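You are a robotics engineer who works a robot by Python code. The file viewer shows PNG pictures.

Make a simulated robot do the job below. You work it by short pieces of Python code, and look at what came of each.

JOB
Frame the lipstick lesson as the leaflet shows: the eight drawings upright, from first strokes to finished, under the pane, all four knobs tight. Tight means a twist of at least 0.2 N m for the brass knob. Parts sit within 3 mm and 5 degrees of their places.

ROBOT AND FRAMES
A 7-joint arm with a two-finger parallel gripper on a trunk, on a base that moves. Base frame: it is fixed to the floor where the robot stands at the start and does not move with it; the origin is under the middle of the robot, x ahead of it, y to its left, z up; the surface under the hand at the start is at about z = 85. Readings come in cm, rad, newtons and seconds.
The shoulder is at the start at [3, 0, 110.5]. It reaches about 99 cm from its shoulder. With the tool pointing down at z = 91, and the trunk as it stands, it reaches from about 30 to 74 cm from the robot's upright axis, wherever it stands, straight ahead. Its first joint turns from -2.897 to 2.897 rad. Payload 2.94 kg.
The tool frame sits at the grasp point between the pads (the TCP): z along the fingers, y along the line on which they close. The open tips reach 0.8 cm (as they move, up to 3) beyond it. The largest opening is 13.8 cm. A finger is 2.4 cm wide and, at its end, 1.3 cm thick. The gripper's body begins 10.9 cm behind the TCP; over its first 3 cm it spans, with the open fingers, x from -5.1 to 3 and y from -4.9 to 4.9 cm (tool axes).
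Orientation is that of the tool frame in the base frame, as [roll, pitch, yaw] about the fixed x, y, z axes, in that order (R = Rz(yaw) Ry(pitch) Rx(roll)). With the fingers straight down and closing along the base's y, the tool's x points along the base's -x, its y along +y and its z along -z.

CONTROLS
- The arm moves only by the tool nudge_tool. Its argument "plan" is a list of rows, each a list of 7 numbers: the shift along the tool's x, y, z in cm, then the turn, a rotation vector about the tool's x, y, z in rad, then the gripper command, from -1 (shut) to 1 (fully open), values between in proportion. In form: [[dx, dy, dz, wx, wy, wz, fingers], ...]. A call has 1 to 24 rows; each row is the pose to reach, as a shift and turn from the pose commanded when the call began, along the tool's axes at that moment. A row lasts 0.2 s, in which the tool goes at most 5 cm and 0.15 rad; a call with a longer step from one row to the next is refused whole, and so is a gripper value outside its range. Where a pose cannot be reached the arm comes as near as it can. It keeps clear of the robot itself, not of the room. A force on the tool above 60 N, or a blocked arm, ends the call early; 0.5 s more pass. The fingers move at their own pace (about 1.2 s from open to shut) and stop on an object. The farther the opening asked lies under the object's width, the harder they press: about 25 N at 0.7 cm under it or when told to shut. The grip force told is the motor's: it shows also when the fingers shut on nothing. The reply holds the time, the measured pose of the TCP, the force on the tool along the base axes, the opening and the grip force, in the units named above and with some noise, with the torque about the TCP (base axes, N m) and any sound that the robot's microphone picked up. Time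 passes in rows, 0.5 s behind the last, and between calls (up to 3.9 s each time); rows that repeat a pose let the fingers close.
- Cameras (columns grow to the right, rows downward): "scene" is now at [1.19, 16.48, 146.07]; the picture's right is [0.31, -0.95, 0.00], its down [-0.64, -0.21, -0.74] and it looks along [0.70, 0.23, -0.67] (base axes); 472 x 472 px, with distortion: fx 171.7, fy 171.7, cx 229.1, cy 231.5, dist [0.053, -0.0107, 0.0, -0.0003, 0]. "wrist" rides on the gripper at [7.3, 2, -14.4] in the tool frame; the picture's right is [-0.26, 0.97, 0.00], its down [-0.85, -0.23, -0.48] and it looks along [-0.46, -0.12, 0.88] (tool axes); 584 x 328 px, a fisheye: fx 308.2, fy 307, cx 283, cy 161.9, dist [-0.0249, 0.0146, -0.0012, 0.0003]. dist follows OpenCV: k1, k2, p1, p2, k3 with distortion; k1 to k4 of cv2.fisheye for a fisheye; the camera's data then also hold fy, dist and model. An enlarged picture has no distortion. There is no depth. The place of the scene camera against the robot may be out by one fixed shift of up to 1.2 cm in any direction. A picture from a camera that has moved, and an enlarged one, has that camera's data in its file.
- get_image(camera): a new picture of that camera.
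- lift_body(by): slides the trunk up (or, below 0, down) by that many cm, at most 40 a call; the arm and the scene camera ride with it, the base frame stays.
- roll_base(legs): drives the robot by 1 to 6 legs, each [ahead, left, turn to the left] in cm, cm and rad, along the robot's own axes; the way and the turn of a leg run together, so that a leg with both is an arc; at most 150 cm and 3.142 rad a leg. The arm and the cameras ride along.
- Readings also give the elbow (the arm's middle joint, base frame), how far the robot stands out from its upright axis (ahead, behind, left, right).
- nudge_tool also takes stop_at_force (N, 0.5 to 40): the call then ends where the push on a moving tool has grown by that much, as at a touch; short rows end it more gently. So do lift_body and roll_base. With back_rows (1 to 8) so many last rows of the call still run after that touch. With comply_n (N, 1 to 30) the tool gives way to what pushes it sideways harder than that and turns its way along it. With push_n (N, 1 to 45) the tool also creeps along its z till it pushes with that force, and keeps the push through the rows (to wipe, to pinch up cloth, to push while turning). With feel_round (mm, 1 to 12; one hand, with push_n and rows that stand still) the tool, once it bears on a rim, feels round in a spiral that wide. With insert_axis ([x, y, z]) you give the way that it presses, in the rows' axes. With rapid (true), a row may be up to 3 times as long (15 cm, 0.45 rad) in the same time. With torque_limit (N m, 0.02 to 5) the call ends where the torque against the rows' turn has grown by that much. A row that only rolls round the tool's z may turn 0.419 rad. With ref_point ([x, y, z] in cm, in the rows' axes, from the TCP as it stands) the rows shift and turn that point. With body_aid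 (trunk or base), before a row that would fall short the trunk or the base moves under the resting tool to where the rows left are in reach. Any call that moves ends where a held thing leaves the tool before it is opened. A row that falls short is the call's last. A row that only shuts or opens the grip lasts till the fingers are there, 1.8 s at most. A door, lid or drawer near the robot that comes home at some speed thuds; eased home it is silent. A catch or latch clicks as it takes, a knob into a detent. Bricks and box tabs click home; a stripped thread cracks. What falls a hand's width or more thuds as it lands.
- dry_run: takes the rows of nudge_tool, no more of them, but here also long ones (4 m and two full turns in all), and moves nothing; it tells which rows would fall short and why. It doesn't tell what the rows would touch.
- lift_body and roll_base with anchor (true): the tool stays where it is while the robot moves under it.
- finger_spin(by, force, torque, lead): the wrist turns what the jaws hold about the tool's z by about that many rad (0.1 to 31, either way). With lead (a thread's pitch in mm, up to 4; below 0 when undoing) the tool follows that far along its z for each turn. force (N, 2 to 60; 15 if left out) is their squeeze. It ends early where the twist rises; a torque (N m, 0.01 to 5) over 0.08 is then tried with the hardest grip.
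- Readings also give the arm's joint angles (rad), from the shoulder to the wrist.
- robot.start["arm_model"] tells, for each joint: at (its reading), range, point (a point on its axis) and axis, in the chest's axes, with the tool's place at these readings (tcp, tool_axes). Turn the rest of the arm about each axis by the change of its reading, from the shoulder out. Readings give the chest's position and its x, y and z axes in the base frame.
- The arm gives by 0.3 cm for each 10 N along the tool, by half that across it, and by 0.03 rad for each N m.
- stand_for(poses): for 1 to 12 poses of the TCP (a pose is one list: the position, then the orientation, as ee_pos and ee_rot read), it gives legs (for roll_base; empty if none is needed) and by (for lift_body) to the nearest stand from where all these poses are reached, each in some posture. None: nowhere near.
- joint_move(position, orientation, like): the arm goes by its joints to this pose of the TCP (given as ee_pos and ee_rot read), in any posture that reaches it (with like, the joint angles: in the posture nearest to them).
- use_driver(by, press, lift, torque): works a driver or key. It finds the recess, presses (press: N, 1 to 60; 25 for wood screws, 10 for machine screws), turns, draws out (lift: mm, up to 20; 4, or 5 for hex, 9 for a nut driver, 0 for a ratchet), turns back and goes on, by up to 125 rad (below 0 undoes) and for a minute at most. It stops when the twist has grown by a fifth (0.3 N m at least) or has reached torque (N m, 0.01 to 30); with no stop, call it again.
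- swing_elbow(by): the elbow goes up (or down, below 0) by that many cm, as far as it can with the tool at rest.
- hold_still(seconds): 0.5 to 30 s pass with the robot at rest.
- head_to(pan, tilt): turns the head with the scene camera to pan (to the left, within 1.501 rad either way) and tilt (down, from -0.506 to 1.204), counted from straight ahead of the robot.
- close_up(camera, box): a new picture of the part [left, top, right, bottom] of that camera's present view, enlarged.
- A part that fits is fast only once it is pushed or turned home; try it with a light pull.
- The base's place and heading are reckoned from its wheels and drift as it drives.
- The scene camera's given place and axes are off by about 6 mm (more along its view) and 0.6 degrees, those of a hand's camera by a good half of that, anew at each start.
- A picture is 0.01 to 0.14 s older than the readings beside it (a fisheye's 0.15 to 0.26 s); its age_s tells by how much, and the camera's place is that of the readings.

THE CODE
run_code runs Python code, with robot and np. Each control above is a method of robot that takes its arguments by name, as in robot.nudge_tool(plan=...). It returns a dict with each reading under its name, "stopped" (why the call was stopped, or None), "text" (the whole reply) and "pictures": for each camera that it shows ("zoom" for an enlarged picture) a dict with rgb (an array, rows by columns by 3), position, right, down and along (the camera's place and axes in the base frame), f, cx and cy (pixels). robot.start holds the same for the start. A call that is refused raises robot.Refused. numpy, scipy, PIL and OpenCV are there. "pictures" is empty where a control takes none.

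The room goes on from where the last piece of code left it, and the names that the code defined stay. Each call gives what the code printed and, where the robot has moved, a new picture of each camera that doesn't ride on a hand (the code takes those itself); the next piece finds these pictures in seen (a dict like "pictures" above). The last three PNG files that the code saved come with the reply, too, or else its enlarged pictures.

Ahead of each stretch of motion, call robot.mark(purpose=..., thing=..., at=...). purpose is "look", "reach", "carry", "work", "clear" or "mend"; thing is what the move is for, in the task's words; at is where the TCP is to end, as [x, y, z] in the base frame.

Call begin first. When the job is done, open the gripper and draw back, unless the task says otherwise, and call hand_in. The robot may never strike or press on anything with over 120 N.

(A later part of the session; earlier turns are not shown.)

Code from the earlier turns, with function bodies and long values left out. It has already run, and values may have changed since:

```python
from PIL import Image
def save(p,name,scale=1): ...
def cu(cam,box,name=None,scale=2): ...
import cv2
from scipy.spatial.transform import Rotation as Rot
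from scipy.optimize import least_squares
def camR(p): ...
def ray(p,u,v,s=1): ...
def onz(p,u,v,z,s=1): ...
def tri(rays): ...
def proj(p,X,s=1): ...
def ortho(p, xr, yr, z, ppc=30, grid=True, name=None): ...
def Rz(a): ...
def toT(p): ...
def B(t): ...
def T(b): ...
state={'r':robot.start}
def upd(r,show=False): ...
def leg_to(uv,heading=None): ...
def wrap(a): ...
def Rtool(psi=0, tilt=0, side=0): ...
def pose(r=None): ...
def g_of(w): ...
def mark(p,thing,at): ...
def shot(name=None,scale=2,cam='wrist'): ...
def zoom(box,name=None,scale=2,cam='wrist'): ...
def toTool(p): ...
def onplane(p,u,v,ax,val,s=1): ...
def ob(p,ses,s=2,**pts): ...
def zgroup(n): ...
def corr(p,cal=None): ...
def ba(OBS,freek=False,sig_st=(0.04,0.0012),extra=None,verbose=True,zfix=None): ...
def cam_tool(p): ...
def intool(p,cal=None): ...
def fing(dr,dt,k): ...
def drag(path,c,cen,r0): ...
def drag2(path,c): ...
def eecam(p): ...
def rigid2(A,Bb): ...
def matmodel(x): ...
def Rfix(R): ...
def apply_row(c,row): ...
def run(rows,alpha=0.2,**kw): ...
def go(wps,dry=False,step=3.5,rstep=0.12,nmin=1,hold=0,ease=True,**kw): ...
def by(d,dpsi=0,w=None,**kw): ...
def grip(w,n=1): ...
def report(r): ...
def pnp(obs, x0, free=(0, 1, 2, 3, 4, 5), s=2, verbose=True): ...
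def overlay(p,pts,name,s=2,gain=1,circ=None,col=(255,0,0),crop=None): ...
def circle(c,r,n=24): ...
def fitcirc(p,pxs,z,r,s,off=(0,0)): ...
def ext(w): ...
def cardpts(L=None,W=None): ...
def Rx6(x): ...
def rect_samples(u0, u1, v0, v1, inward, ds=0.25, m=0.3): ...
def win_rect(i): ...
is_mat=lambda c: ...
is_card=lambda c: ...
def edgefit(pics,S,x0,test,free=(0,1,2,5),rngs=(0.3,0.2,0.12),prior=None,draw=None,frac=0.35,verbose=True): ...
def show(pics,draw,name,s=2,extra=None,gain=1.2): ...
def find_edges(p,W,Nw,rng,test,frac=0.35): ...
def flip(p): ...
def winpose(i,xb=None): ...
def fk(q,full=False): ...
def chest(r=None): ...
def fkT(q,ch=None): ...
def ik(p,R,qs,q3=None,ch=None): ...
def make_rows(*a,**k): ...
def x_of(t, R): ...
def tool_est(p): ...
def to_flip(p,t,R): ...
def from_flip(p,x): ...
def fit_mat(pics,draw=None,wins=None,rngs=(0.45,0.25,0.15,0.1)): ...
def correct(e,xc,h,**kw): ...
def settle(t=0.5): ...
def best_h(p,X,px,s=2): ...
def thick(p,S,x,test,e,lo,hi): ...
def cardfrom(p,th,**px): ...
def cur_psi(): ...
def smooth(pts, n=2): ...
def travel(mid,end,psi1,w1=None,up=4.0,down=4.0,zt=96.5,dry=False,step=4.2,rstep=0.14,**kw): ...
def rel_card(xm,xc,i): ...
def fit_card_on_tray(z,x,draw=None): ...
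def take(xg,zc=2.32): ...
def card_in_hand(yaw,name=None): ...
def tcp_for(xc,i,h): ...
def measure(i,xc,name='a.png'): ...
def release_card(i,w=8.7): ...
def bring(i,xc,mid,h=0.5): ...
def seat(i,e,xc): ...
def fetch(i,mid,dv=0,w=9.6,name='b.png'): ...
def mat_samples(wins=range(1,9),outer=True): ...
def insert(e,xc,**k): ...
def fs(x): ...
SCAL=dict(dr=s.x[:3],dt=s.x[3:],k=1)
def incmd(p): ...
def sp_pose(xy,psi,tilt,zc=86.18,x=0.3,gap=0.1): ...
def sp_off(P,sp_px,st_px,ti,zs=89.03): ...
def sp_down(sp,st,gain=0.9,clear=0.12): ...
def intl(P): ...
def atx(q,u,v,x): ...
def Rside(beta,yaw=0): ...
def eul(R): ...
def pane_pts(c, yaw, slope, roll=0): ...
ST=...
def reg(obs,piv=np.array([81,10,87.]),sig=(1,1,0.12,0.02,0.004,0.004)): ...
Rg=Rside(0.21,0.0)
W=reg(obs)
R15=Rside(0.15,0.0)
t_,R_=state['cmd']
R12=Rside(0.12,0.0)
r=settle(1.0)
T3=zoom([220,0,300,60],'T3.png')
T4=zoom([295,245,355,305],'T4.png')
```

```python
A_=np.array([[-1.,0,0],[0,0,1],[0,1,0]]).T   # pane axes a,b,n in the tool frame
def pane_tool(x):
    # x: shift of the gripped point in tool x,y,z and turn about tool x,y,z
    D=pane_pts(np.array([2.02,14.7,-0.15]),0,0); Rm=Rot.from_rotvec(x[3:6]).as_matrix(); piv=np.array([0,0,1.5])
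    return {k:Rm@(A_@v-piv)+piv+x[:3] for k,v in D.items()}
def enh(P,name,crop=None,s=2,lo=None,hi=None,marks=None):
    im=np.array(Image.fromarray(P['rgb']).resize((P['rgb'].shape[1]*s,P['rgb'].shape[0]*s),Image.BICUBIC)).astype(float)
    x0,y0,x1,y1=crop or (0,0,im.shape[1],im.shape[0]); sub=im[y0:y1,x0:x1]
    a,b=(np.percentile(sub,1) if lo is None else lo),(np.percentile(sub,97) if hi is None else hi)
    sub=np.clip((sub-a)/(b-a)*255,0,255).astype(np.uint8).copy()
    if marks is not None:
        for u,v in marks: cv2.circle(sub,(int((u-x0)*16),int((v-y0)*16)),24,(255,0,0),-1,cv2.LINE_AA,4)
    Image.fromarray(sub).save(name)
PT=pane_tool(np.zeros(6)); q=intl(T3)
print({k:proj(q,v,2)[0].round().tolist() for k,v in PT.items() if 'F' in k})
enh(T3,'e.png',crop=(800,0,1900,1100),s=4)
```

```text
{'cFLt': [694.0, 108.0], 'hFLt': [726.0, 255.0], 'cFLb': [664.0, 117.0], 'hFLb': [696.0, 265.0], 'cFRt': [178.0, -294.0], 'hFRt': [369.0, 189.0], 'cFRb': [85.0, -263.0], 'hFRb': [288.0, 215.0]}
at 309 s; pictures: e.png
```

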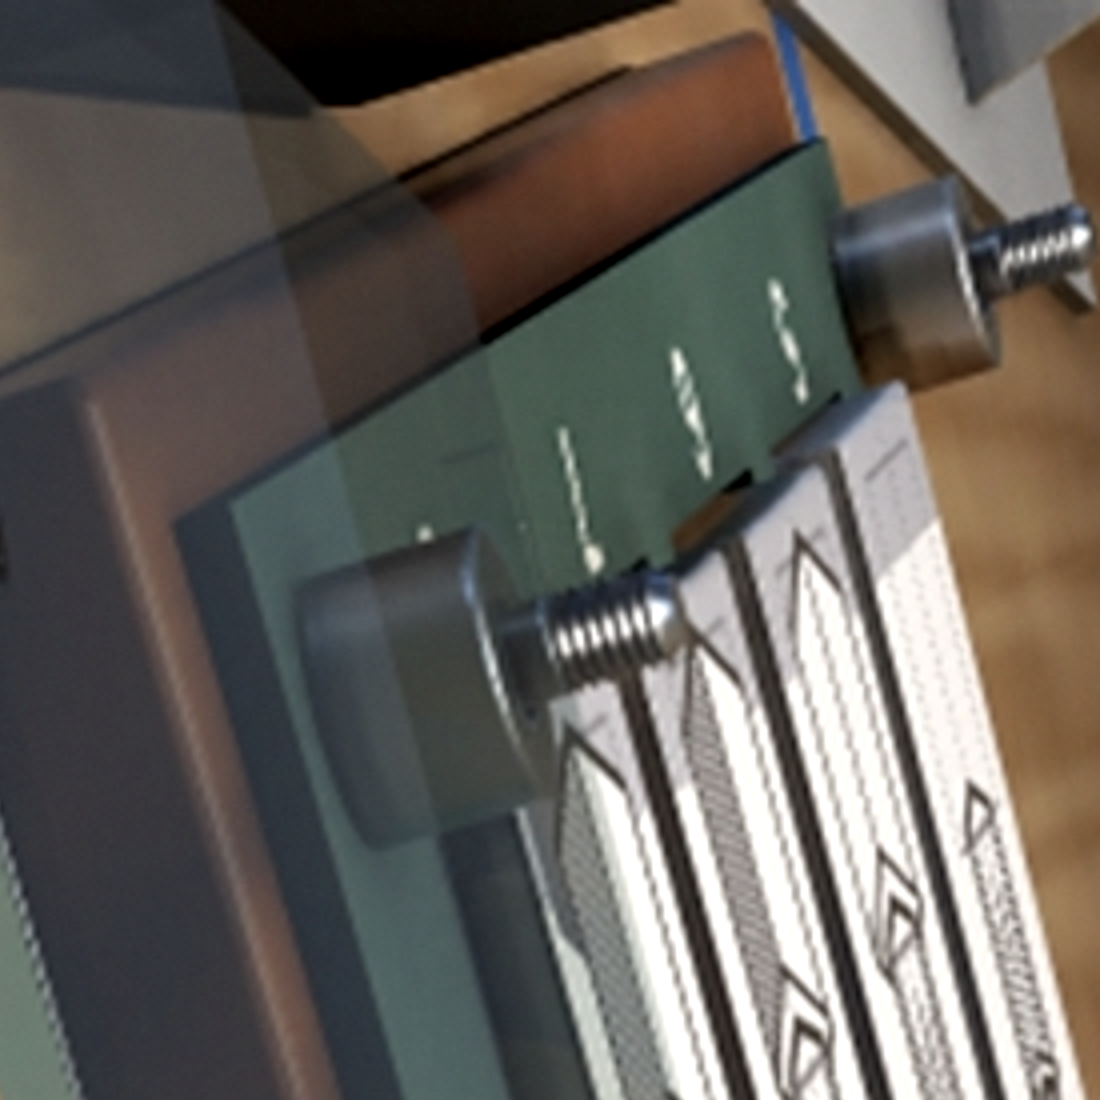

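```python
T5=zoom([255,110,305,170],None); enh(T5,'e.png',crop=(600,300,1800,1500),s=4)
S2_=zoom([140,165,250,235],'S2.png',cam='scene')
```

```text
at 309 s; pictures: e.png, S2.png
```

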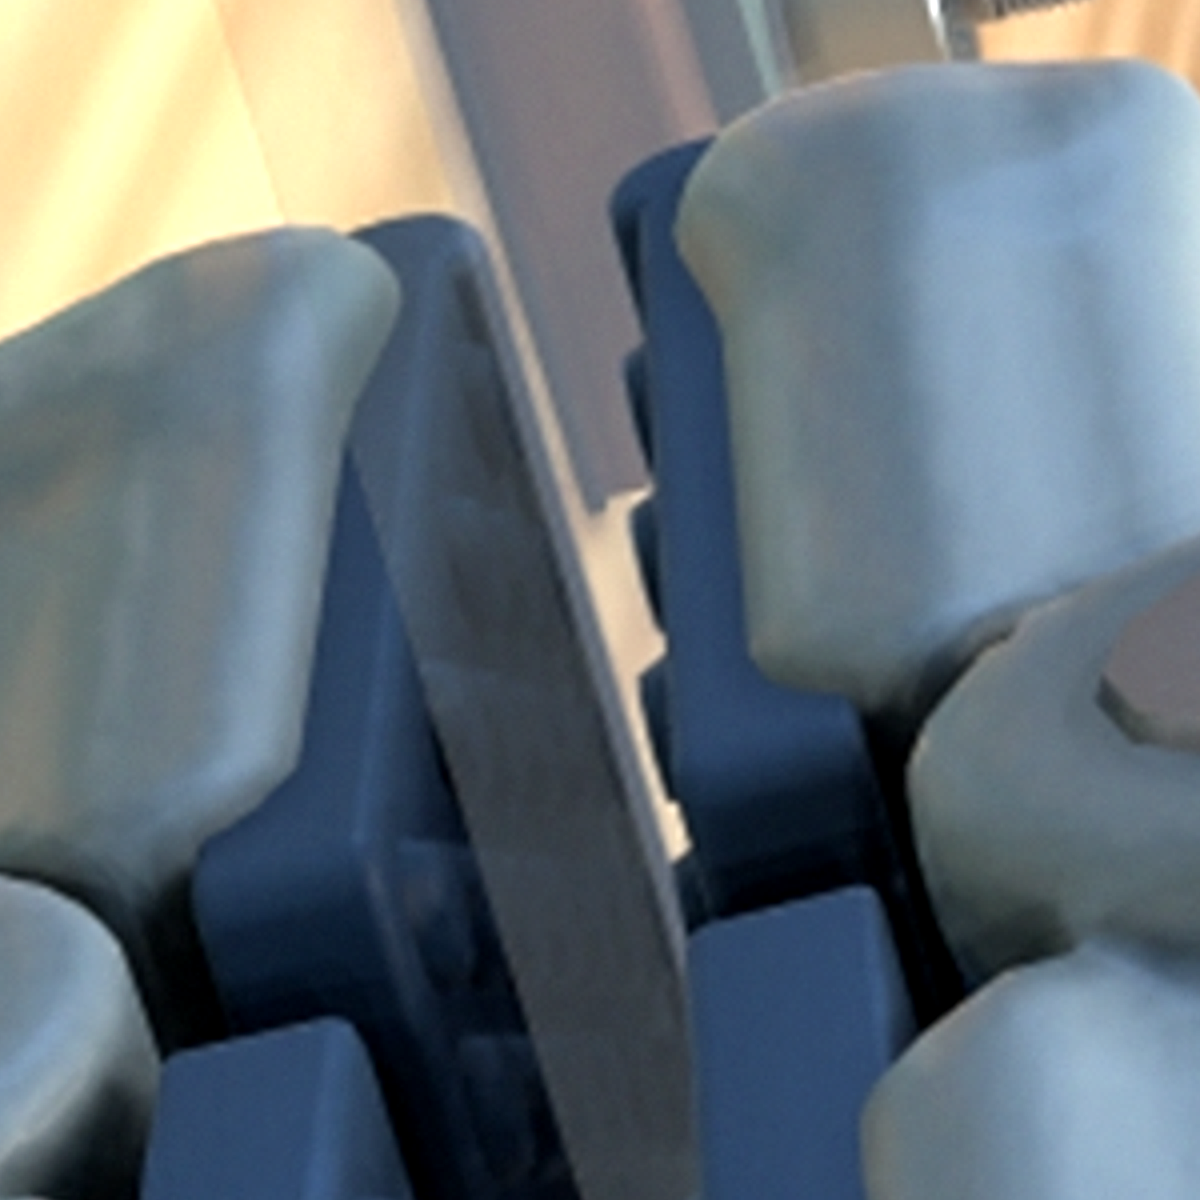

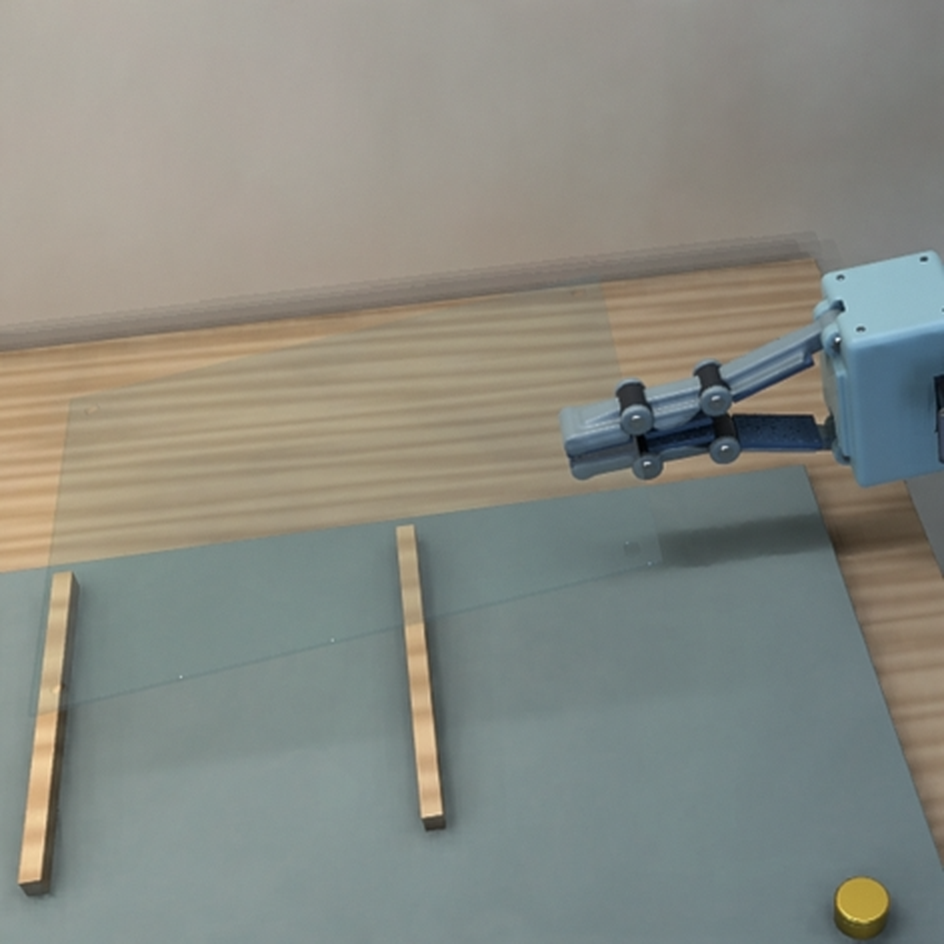

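```python
def line_d(q,px,Xa,Xb):
    o,d=ray(q,px[0],px[1],2); n=np.cross(d,Xb-Xa); n/=np.linalg.norm(n); return (Xa-o)@n
def fit_pane(pts,lines,x0=np.zeros(6),sig=(0.3,0.05,0.2,0.03,0.02,0.02)):
    def f(x):
        D=pane_tool(x); res=[]
        for P,px,k in pts:
            q=intl(P); res+=list((proj(q,D[k],2)[0]-px)/2.5)
        for P,px,a,b in lines: res.append(line_d(intl(P),px,D[a],D[b])/0.012)
        return np.r_[res,(x-x0)/np.array(sig)]
    s=least_squares(f,x0); cov=np.linalg.inv(s.jac.T@s.jac)
    print('x',s.x.round(4),'sd',np.sqrt(np.diag(cov)).round(3)); print('res',s.fun[:-6].round(1)); return s.x
pts=[(T3,(365.5,169),'hFRt'),(T3,(289,195.5),'hFRb'),(T3,(627.5,122),'cFLt'),(T3,(660,266),'hFLt')]
lines=[(T4,(297,0),'cFRb','cBRb'),(T4,(450,510),'cFRb','cBRb'),(T4,(364,0),'cFRt','cBRt'),(T4,(513,497),'cFRt','cBRt'),(T4,(473,0),'cBRt','cBLt'),(T4,(567,487),'cBRt','cBLt'),(T3,(510,0),'cFRt','cFLt'),
       (T5,((600+205)/2,(300+0)/2),'cFRb','cBRb'),(T5,((600+583)/2,(300+1200)/2),'cFRb','cBRb')]
XP=fit_pane(pts,lines); PT=pane_tool(XP)
print({k:PT[k].round(2).tolist() for k in ('hFRb','hFLb','hBLb','hBRb')})
t_,R_=state['cmd']; cs=corr(S2_,SCAL)
overlay(cs,[np.array([t_+R_@v for k,v in PT.items() if k[-1]=='t'])],'o.png');
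```

```text
x [ 0.048  0.009 -0.167  0.024  0.001  0.002] sd [0.008 0.012 0.097 0.001 0.001 0.   ]
res [ 0.8  0.1 -1.6 -0.  -0.1 -0.8  0.6  0.4  0.7 -0.4 -0.4  0.4  0.8 -1.1  0.7 -1.8 -0.3]
{'hFRb': [8.23, -0.12, 0.82], 'hFLb': [8.24, -0.76, 28.23], 'hBLb': [-12.16, -0.79, 28.24], 'hBRb': [-12.17, -0.15, 0.83]}
at 309 s; pictures: o.png
```

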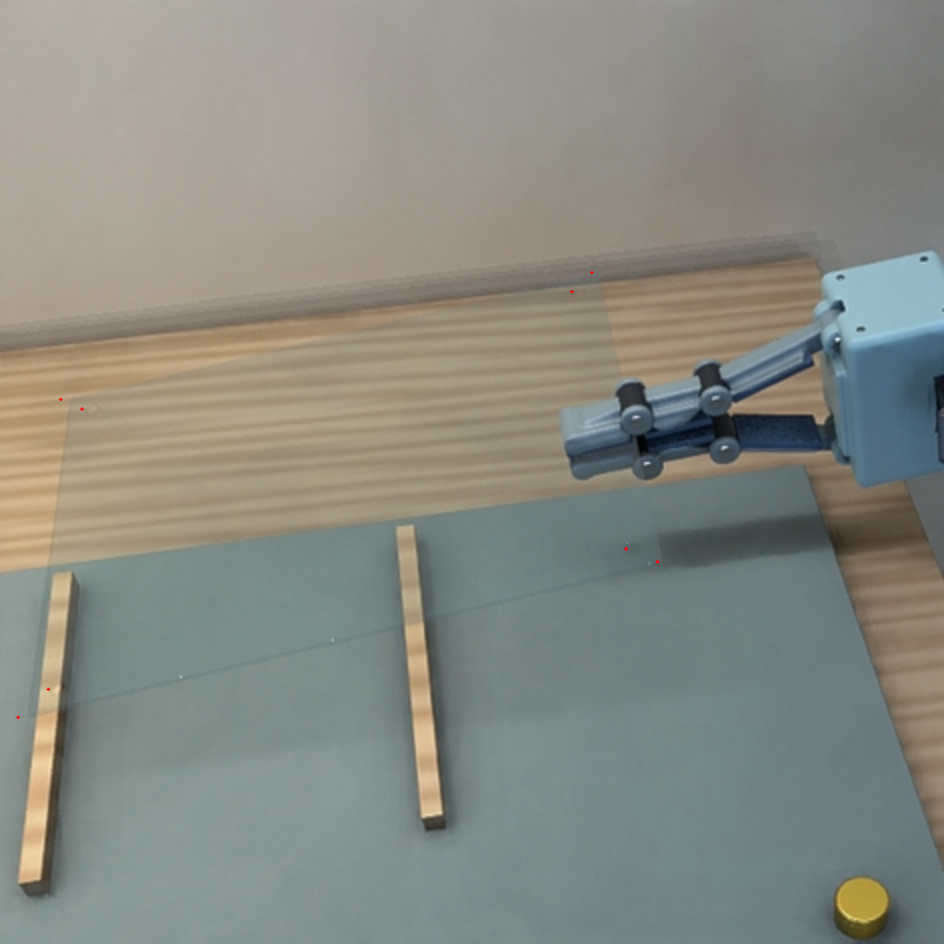

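```python
STW={k:W(v) for k,v in ST.items()}
yawb=np.arctan2(*(lambda d:(-d[0],d[1]))((STW['FL']+STW['BL'])-(STW['FR']+STW['BR']))); print(yawb)
def pane_pose(beta,yaw,studs,h):
    R=Rside(beta,yaw); m=(PT['hFLb']+PT['hBLb'])/2
    return (studs['FL']+studs['BL'])/2+[0,0,h]-R@m,R
hv,Rh=pane_pose(0.1,yawb,STW,1.0); print(hv)
t_,R_=state['cmd']
wps=[([80.0,-2,95.8],Rside(0.115,0.005)),([80.4,25,95.6],Rside(0.1,0.055)),(hv+[0.1,-2,0.7],Rh),(hv,Rh)]
rr=go(wps+[(hv-[0,0,2.2],Rh)],dry=True,step=8,rstep=0.3); assert 'every row' in rr['text']
mark('carry','pane',hv-[0,0,2.1])
r=go(wps,step=2.1)
r=settle(1.0)
U1=zoom([220,0,300,60],'U1.png'); U1f=shot('U1f.png'); U2=zoom([150,0,230,70],'U2.png')
```

```text
0.07658071062614921
[79.93  35.642 93.679]
7 every row is in reach
t 314.3 T [79.91 35.75 93.7 ] psi 0.0888 z [-0.078  0.992 -0.097] F [-1.1  0.6 -2.3] M [-0.33  0.03  0.02] open 0.28 gf 22.4 ch 110.81 q [-0.03, 1.38, 0.65, 1.05, 1.08, 0.99, -0.69]
at 315 s; pictures: scene, U1.png, U1f.png, U2.png
```

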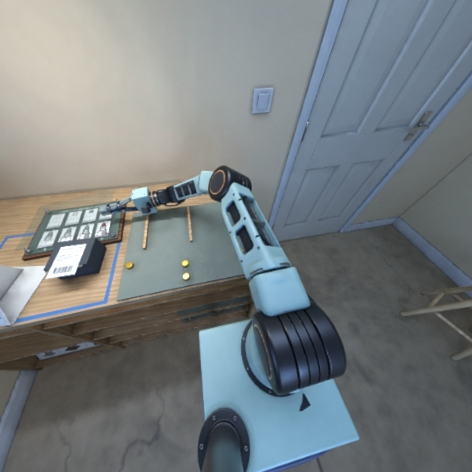

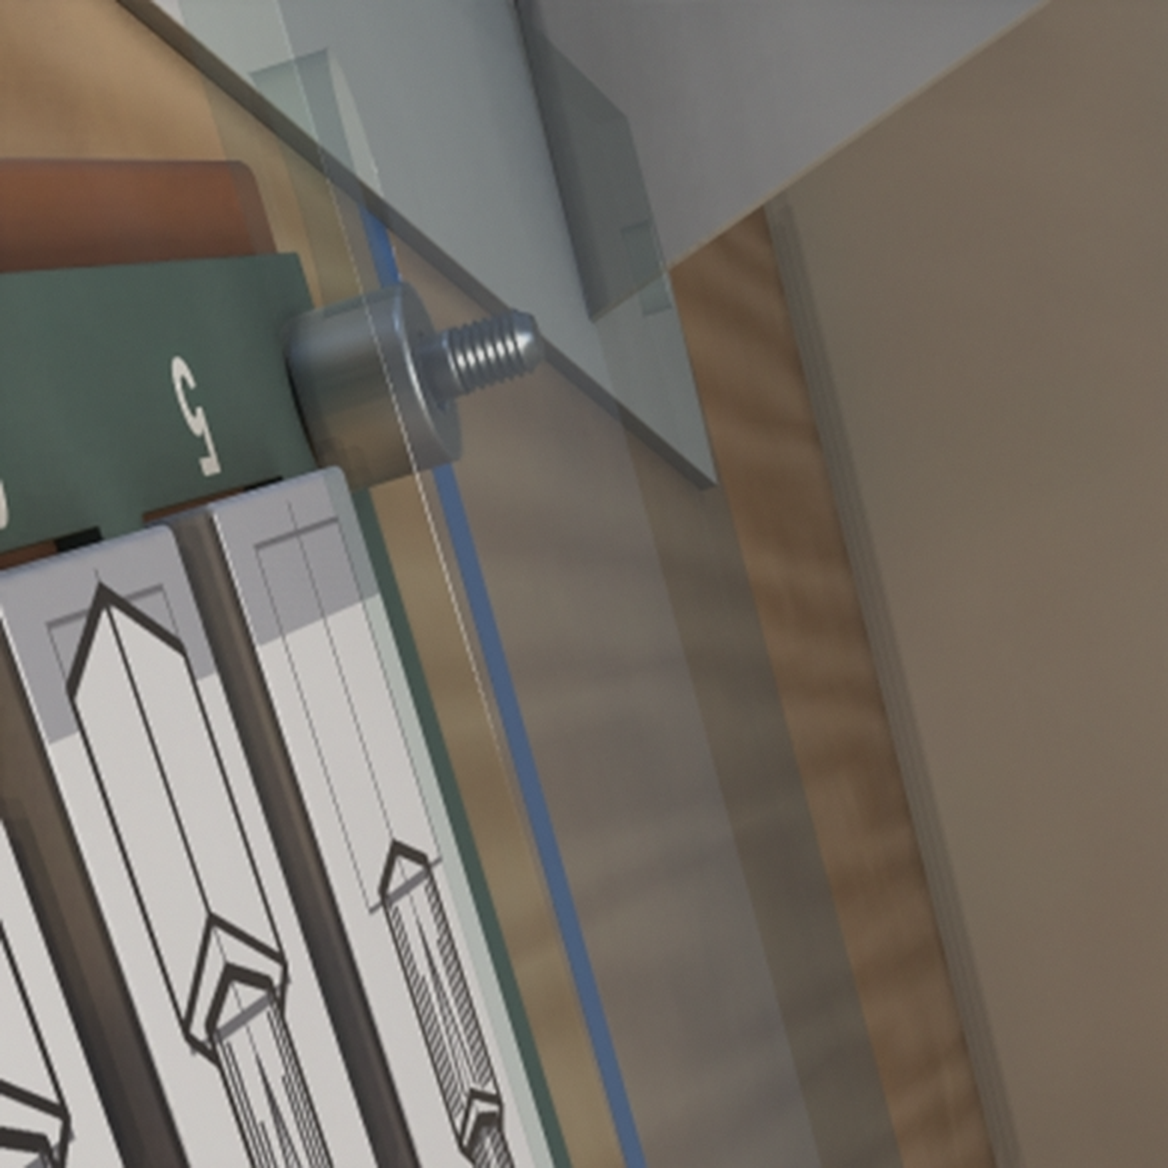

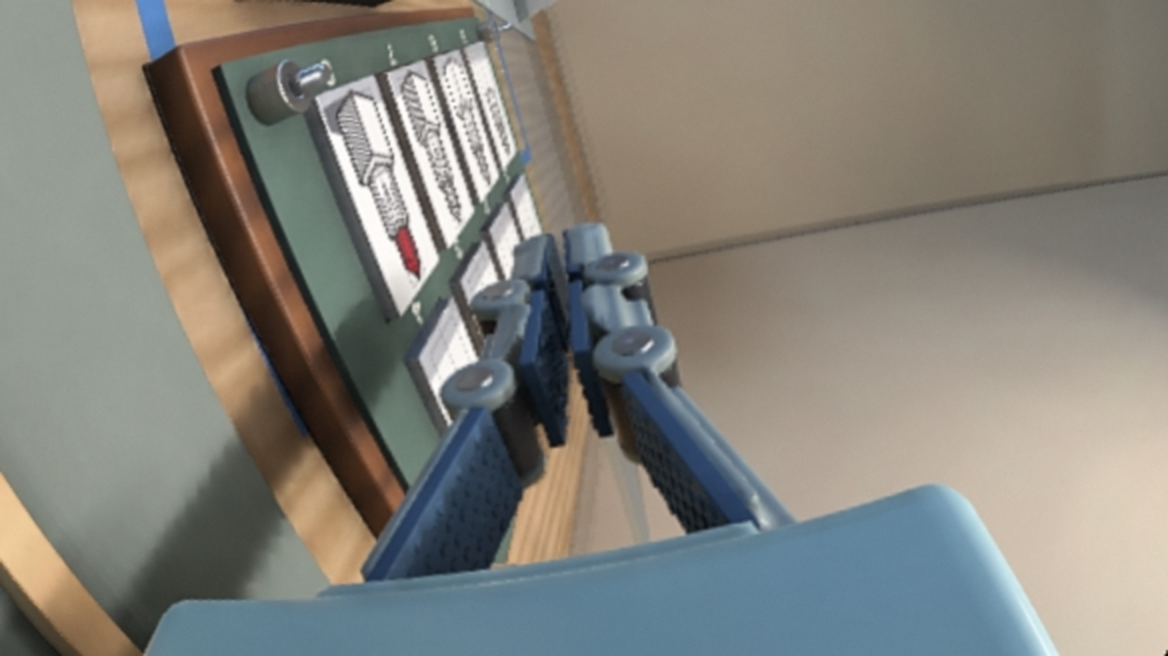

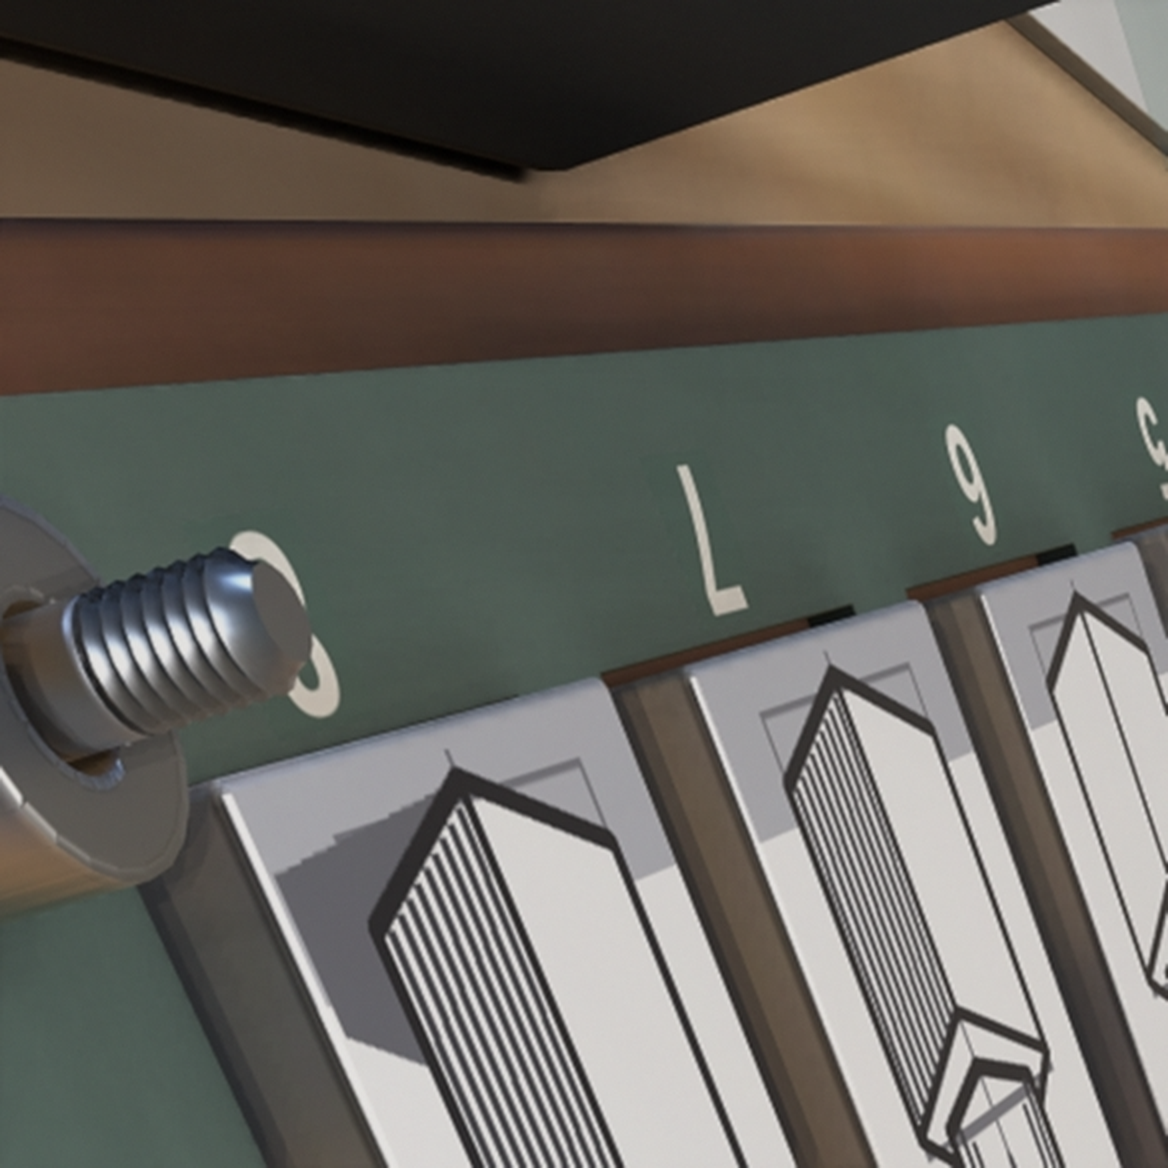

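```python
U3=zoom([95,15,155,75],'U3.png')
U4=zoom([14,238,44,268],'U4.png',cam='scene')
U5=zoom([33,196,63,226],'U5.png',cam='scene')
```

```text
at 315 s; pictures: U3.png, U4.png, U5.png
```

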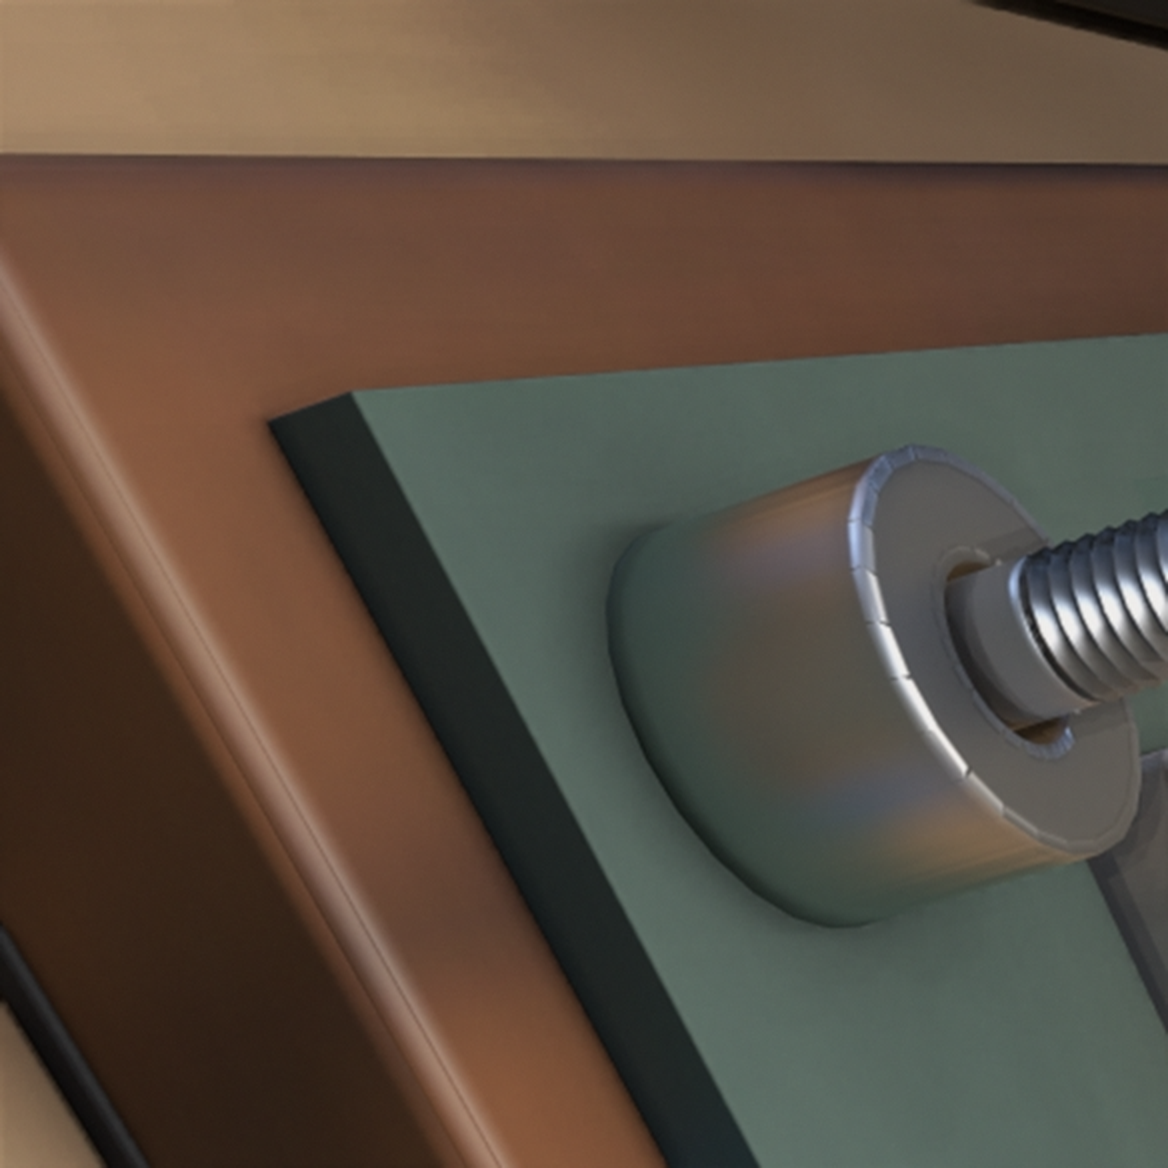

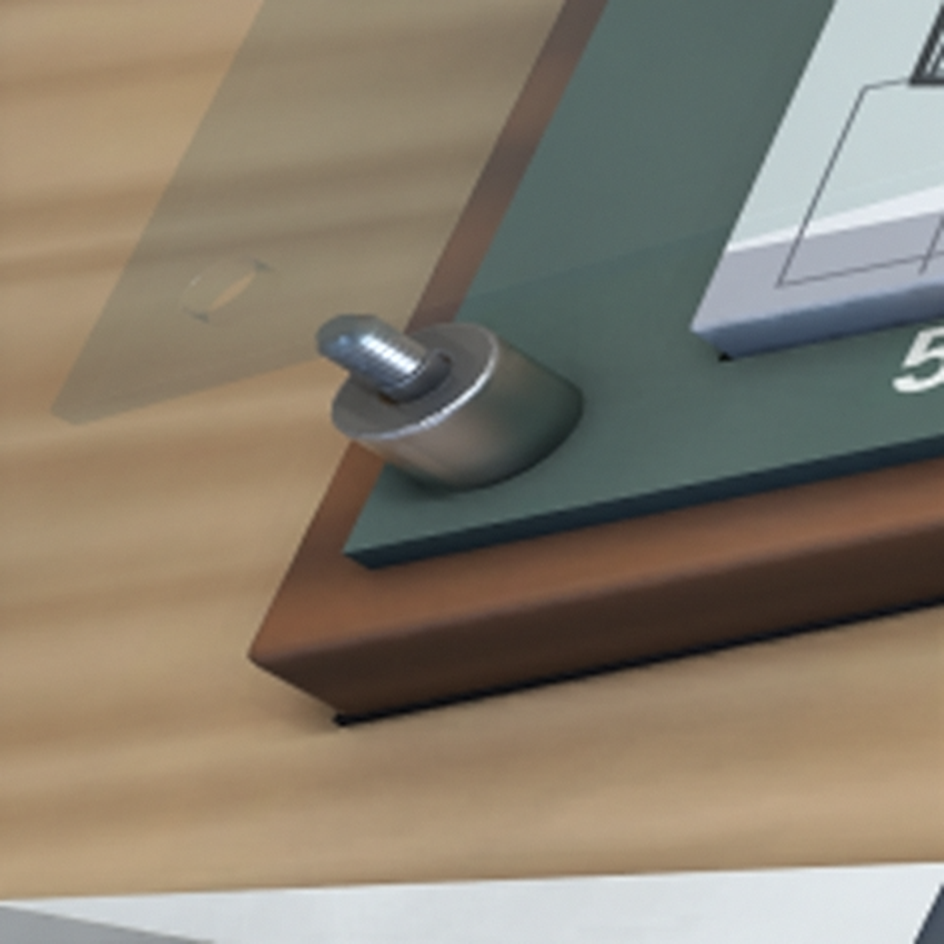

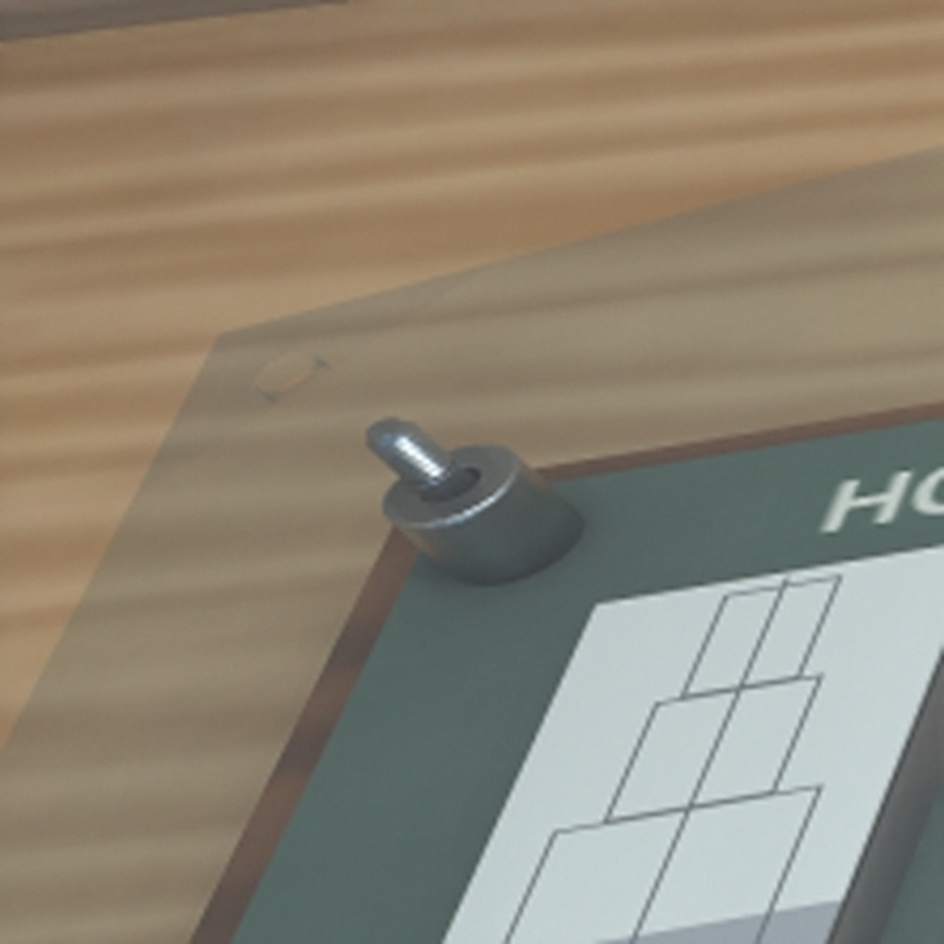

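```python
ST0={k:np.array([a*10.2,b*13.71,0]) for k,(a,b) in dict(FL=(-1,1),FR=(-1,-1),BL=(1,1),BR=(1,-1)).items()}
ST0['mFL']=np.array([-11.5,15.0-0.08,-2.33]); ST0['mFR']=np.array([-11.5,-15.0-0.08,-2.33])
def fit_rel(wr,sc,b0,show=True):
    # wr: wrist points of the board; sc: scene points [(P,px,'p'|'b',key)]; unknown: board pose, pane depth in hand, scene bias per picture
    t_,R_=state['cmd']; ids=sorted({o[0]['id'] for o in sc})
    def parts(x):
        Rb=Rot.from_rotvec([x[4],x[5],0]).as_matrix()@Rz(x[3]); Bd={k:x[:3]+Rb@v for k,v in ST0.items()}
        Pn={k:t_+R_@(v+[0,0,x[6]]) for k,v in PT.items()}; return Bd,Pn
    def f(x):
        Bd,Pn=parts(x); res=[]
        for P,px,k,sg in wr:
            c=incmd(P); res+=list((proj(c,Bd[k],2)[0]-px)*np.linalg.norm(Bd[k]-c['position'])/(2*c['f'])/sg)
        for P,px,w,k in sc:
            c=corr(P,SCAL); j=7+2*ids.index(P['id']); X=(Pn if w=='p' else Bd)[k]
            res+=list((proj(c,X,2)[0]+x[j:j+2]-px)/2.0)
        return np.r_[res,(x[:4]-b0)/[0.5,0.5,0.3,0.02],x[4]/0.005,x[5]/0.005,x[6]/0.12,x[7:]/100]
    s=least_squares(f,np.r_[b0,0,0,0,np.zeros(2*len(ids))]); cov=np.linalg.inv(s.jac.T@s.jac)
    Bd,Pn=parts(s.x)
    print('x',s.x.round(3)); print('res',s.fun[:2*len(wr)+2*len(sc)].round(1))
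    out={}
    for k in ('FL','BL','FR','BR'):
        g=lambda x:(lambda a:a[0][k]-a[1]['h'+k+'b'])(parts(x)); J=np.array([(g(s.x+1e-4*e)-g(s.x))/1e-4 for e in np.eye(len(s.x))]).T
        out[k]=g(s.x); print(k,'stud - hole',out[k].round(3),'sd',np.sqrt(np.diag(J@cov@J.T)).round(3))
    return s.x,out,Bd,Pn
b0=np.r_[np.mean(list(STW.values()),0),yawb]
wr=[(U1,(541,338),'FL',0.015),(U2,(281,609),'FR',0.015),(U1,(297,254),'mFL',0.06),(U3,(353,391),'mFR',0.06)]
sc=[(U4,(52,409),'p','cFLt'),(U4,(76,424),'p','cFLb'),(U4,(216,282),'p','hFLt'),(U4,(239,297),'p','hFLb'),(U4,(339,331),'b','FL'),
    (U5,(219,335),'p','cBLt'),(U5,(283,370),'p','hBLt'),(U5,(302,384),'p','hBLb'),(U5,(383,432),'b','BL')]
xb,off,Bd,Pn=fit_rel(wr,sc,b0)
```

```text
x [ 80.988  50.056  89.056   0.074  -0.      0.005   0.031  45.327 -14.76   36.032  -6.162]
res [-1.7 -0.8 -0.  -0.2  0.2  0.4  0.3  1.  -2.6  1.3 -0.3  0.6  0.8  0.4  3.1 -0.2 -1.1 -2.1 -1.1 -1.4 -0.2  0.7  0.9  1.4  0.4 -0.7]
FL stud - hole [ 0.253 -0.007 -1.016] sd [0.01  0.023 0.015]
BL stud - hole [ 0.258 -0.082 -1.094] sd [0.01  0.021 0.031]
FR stud - hole [ 0.164 -0.222 -4.381] sd [0.012 0.023 0.044]
BR stud - hole [ 0.169 -0.296 -4.459] sd [0.012 0.021 0.05 ]
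at 315 s; pictures: none, as the robot has not moved
```

```python
t_,R_=state['cmd']; m=(Pn['hFLb']+Pn['hBLb'])/2
d=np.array([0.255,-0.045,-0.8]); Rn=Rz(-0.003)@R_; tn=m+d+Rz(-0.003)@(t_-m)
print(tn-t_)
r=go([(tn,Rn)],step=0.3)
r=settle(1.0)
V1=zoom([220,0,300,60],'V1.png'); V2=zoom([135,10,195,70],'V2.png')
V4=zoom([14,238,44,268],None,cam='scene'); V5=zoom([33,196,63,226],None,cam='scene')
def two(Pa,ca,Pb,cb,name,n=130,s=6):
    ims=[np.array(Image.fromarray(P['rgb']).resize((P['rgb'].shape[1]*s,P['rgb'].shape[0]*s),Image.BICUBIC))[int((c[1]-n)*s/2):int((c[1]+n)*s/2),int((c[0]-n)*s/2):int((c[0]+n)*s/2)] for P,c in ((Pa,ca),(Pb,cb))]
    Image.fromarray(np.hstack(ims)).save(name)
two(V4,(270,370),V5,(390,430),'V45.png')
```

```text
[ 0.171 -0.045 -0.8  ]
t 316.3 T [80.1  35.72 92.89] psi 0.0941 z [-0.074  0.992 -0.102] F [ 0.4  0.2 -3.3] M [-0.34  0.   -0.01] open 0.28 gf 22.9 ch 110.79 q [-0.04, 1.4, 0.65, 1.04, 1.08, 0.99, -0.7]
at 317 s; pictures: scene, V1.png, V2.png, V45.png
```

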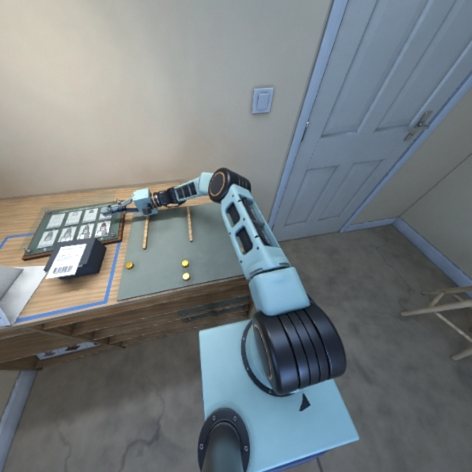

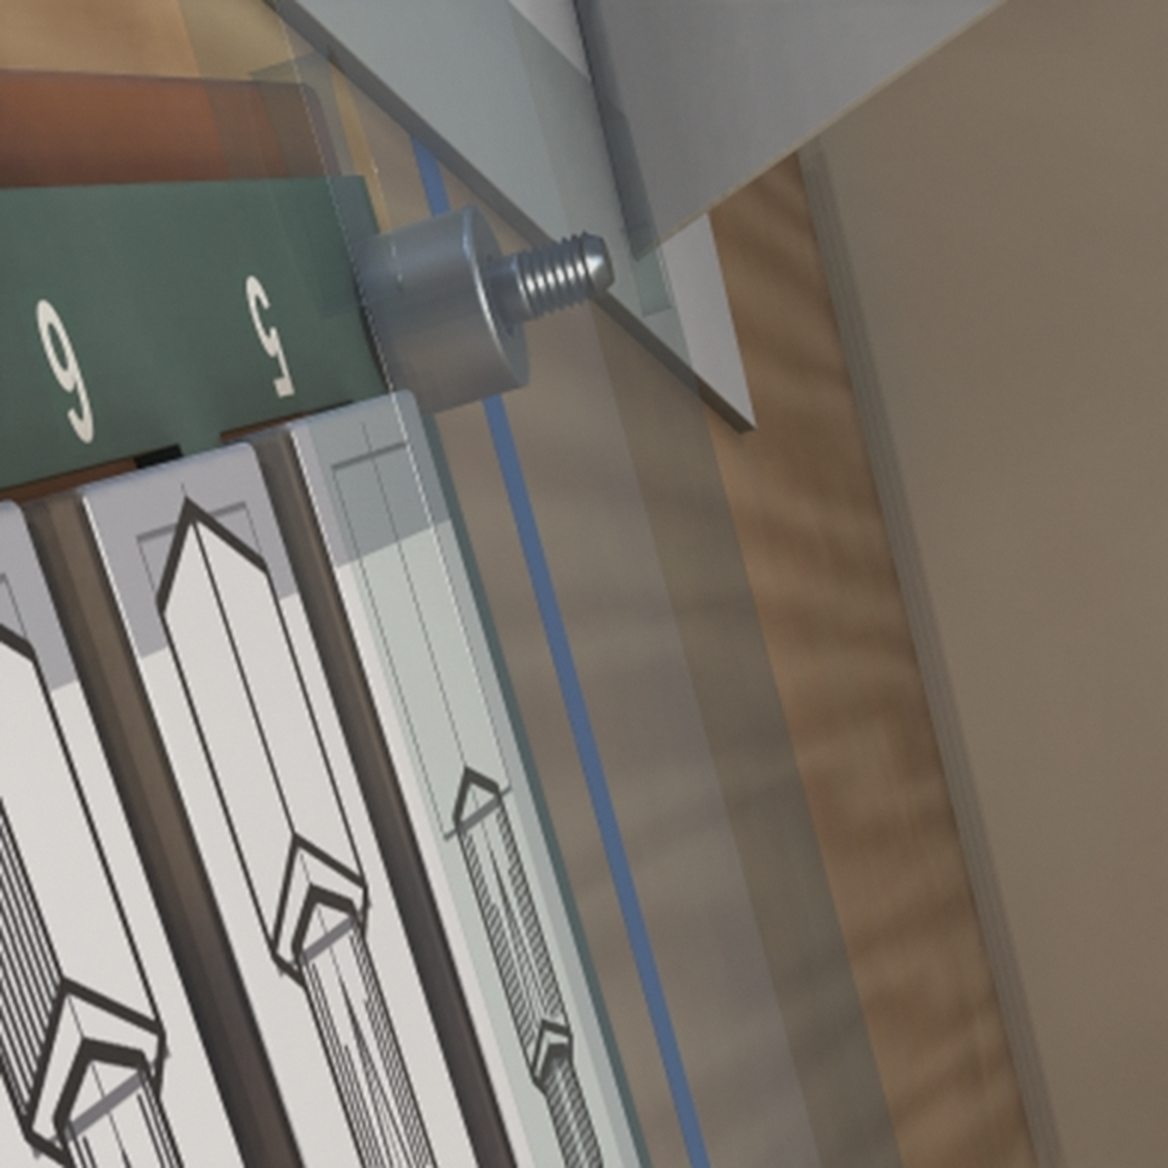

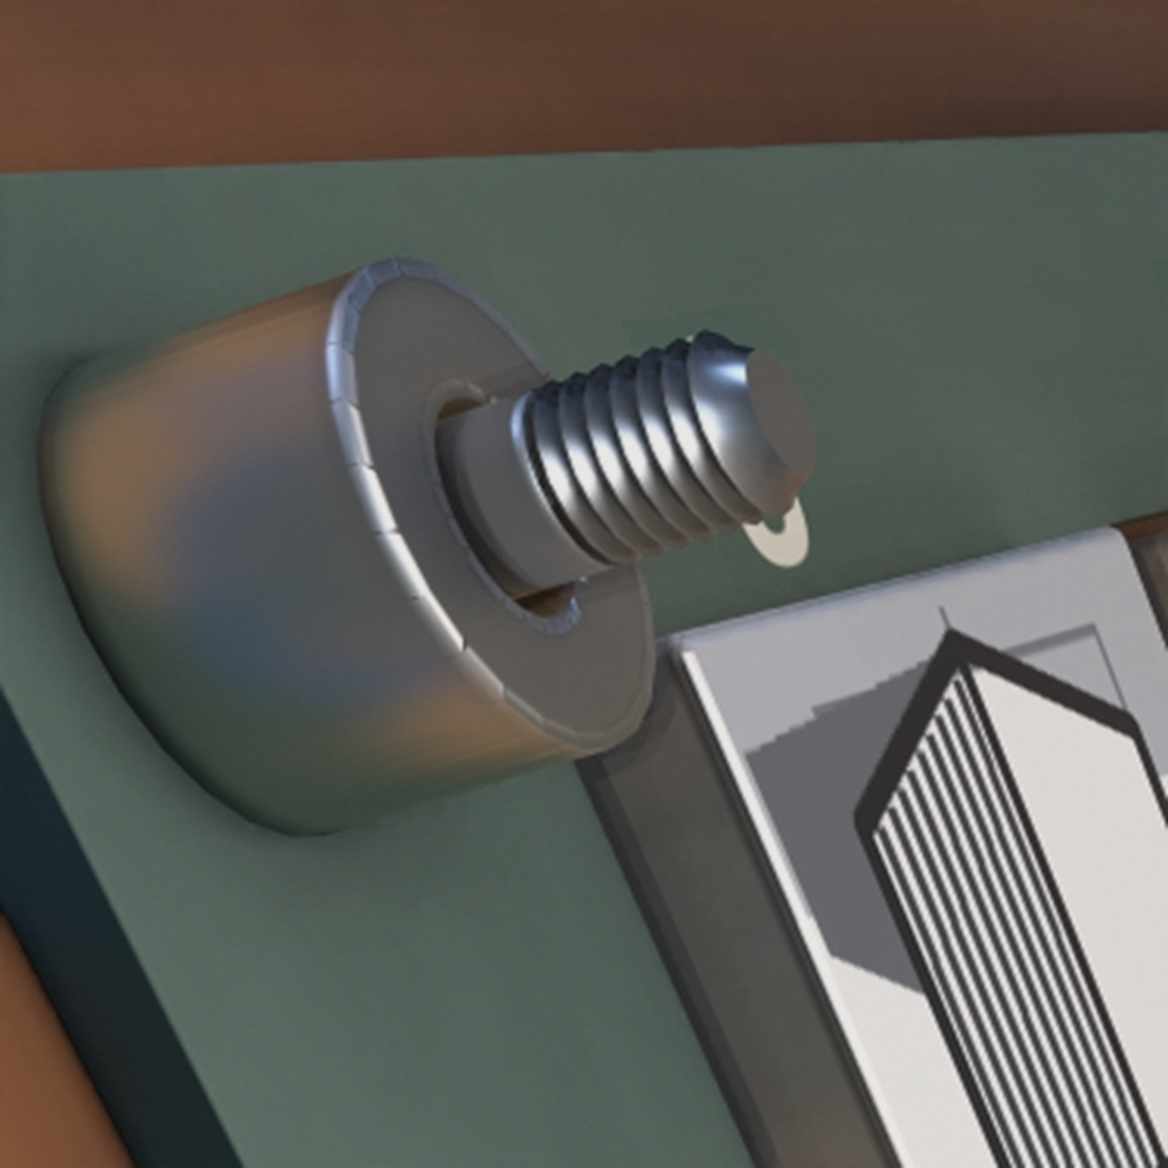

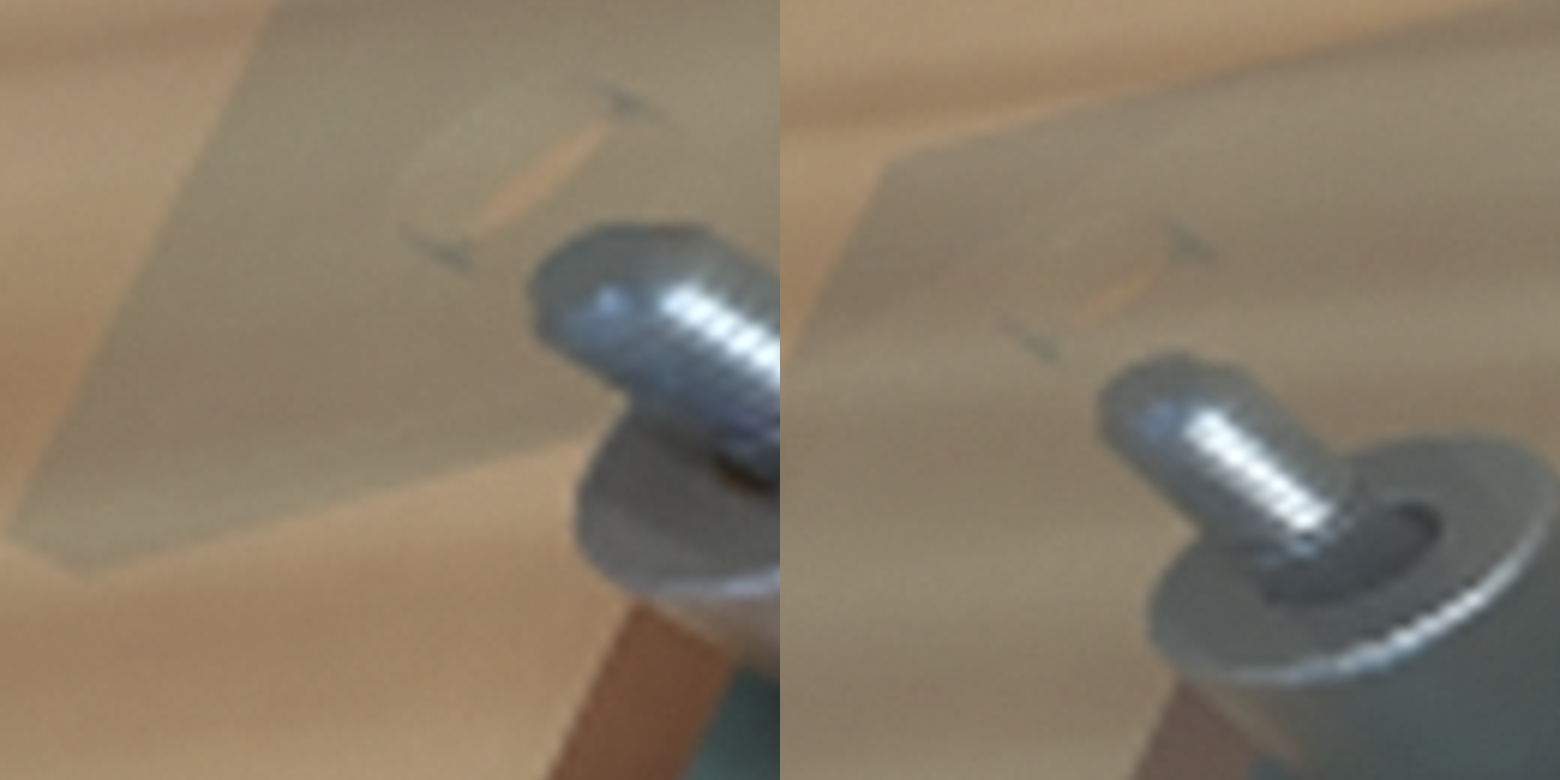

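```python
for k in ('FL','BL','FR','BR'): PT['h'+k+'m']=(PT['h'+k+'t']+PT['h'+k+'b'])/2
wr=[(V1,(610,262),'FL',0.015),(V2,(781,415),'FR',0.015),(V1,(363,177),'mFL',0.06)]
sc=[(V4,(141.7,419.3),'p','cFLt'),(V4,(167.7,432.7),'p','cFLb'),(V4,(319.3,300),'p','hFLm'),(V4,(337.5,330.7),'b','FL'),
    (V5,(296,354.3),'p','cBLt'),(V5,(370.7,397),'p','hBLm'),(V5,(383.3,430.5),'b','BL')]
xb,off,Bd,Pn=fit_rel(wr,sc,xb[:4])
```

```text
x [ 80.867  50.104  89.077   0.078   0.001   0.005   0.002  56.75  -23.984  50.053 -14.423]
res [-0.6 -0.3 -0.  -0.1  0.3  0.7 -0.9  0.6  0.1  0.5  0.9 -0.  -0.1 -1.1 -0.1 -1.1  0.4  1.  -0.3  0.1]
FL stud - hole [-0.178  0.033 -0.176] sd [0.01  0.024 0.015]
BL stud - hole [-0.184  0.105 -0.257] sd [0.01  0.021 0.033]
FR stud - hole [-0.07  -0.167 -3.583] sd [0.013 0.023 0.043]
BR stud - hole [-0.075 -0.095 -3.664] sd [0.013 0.021 0.05 ]
at 317 s; pictures: none, as the robot has not moved
```

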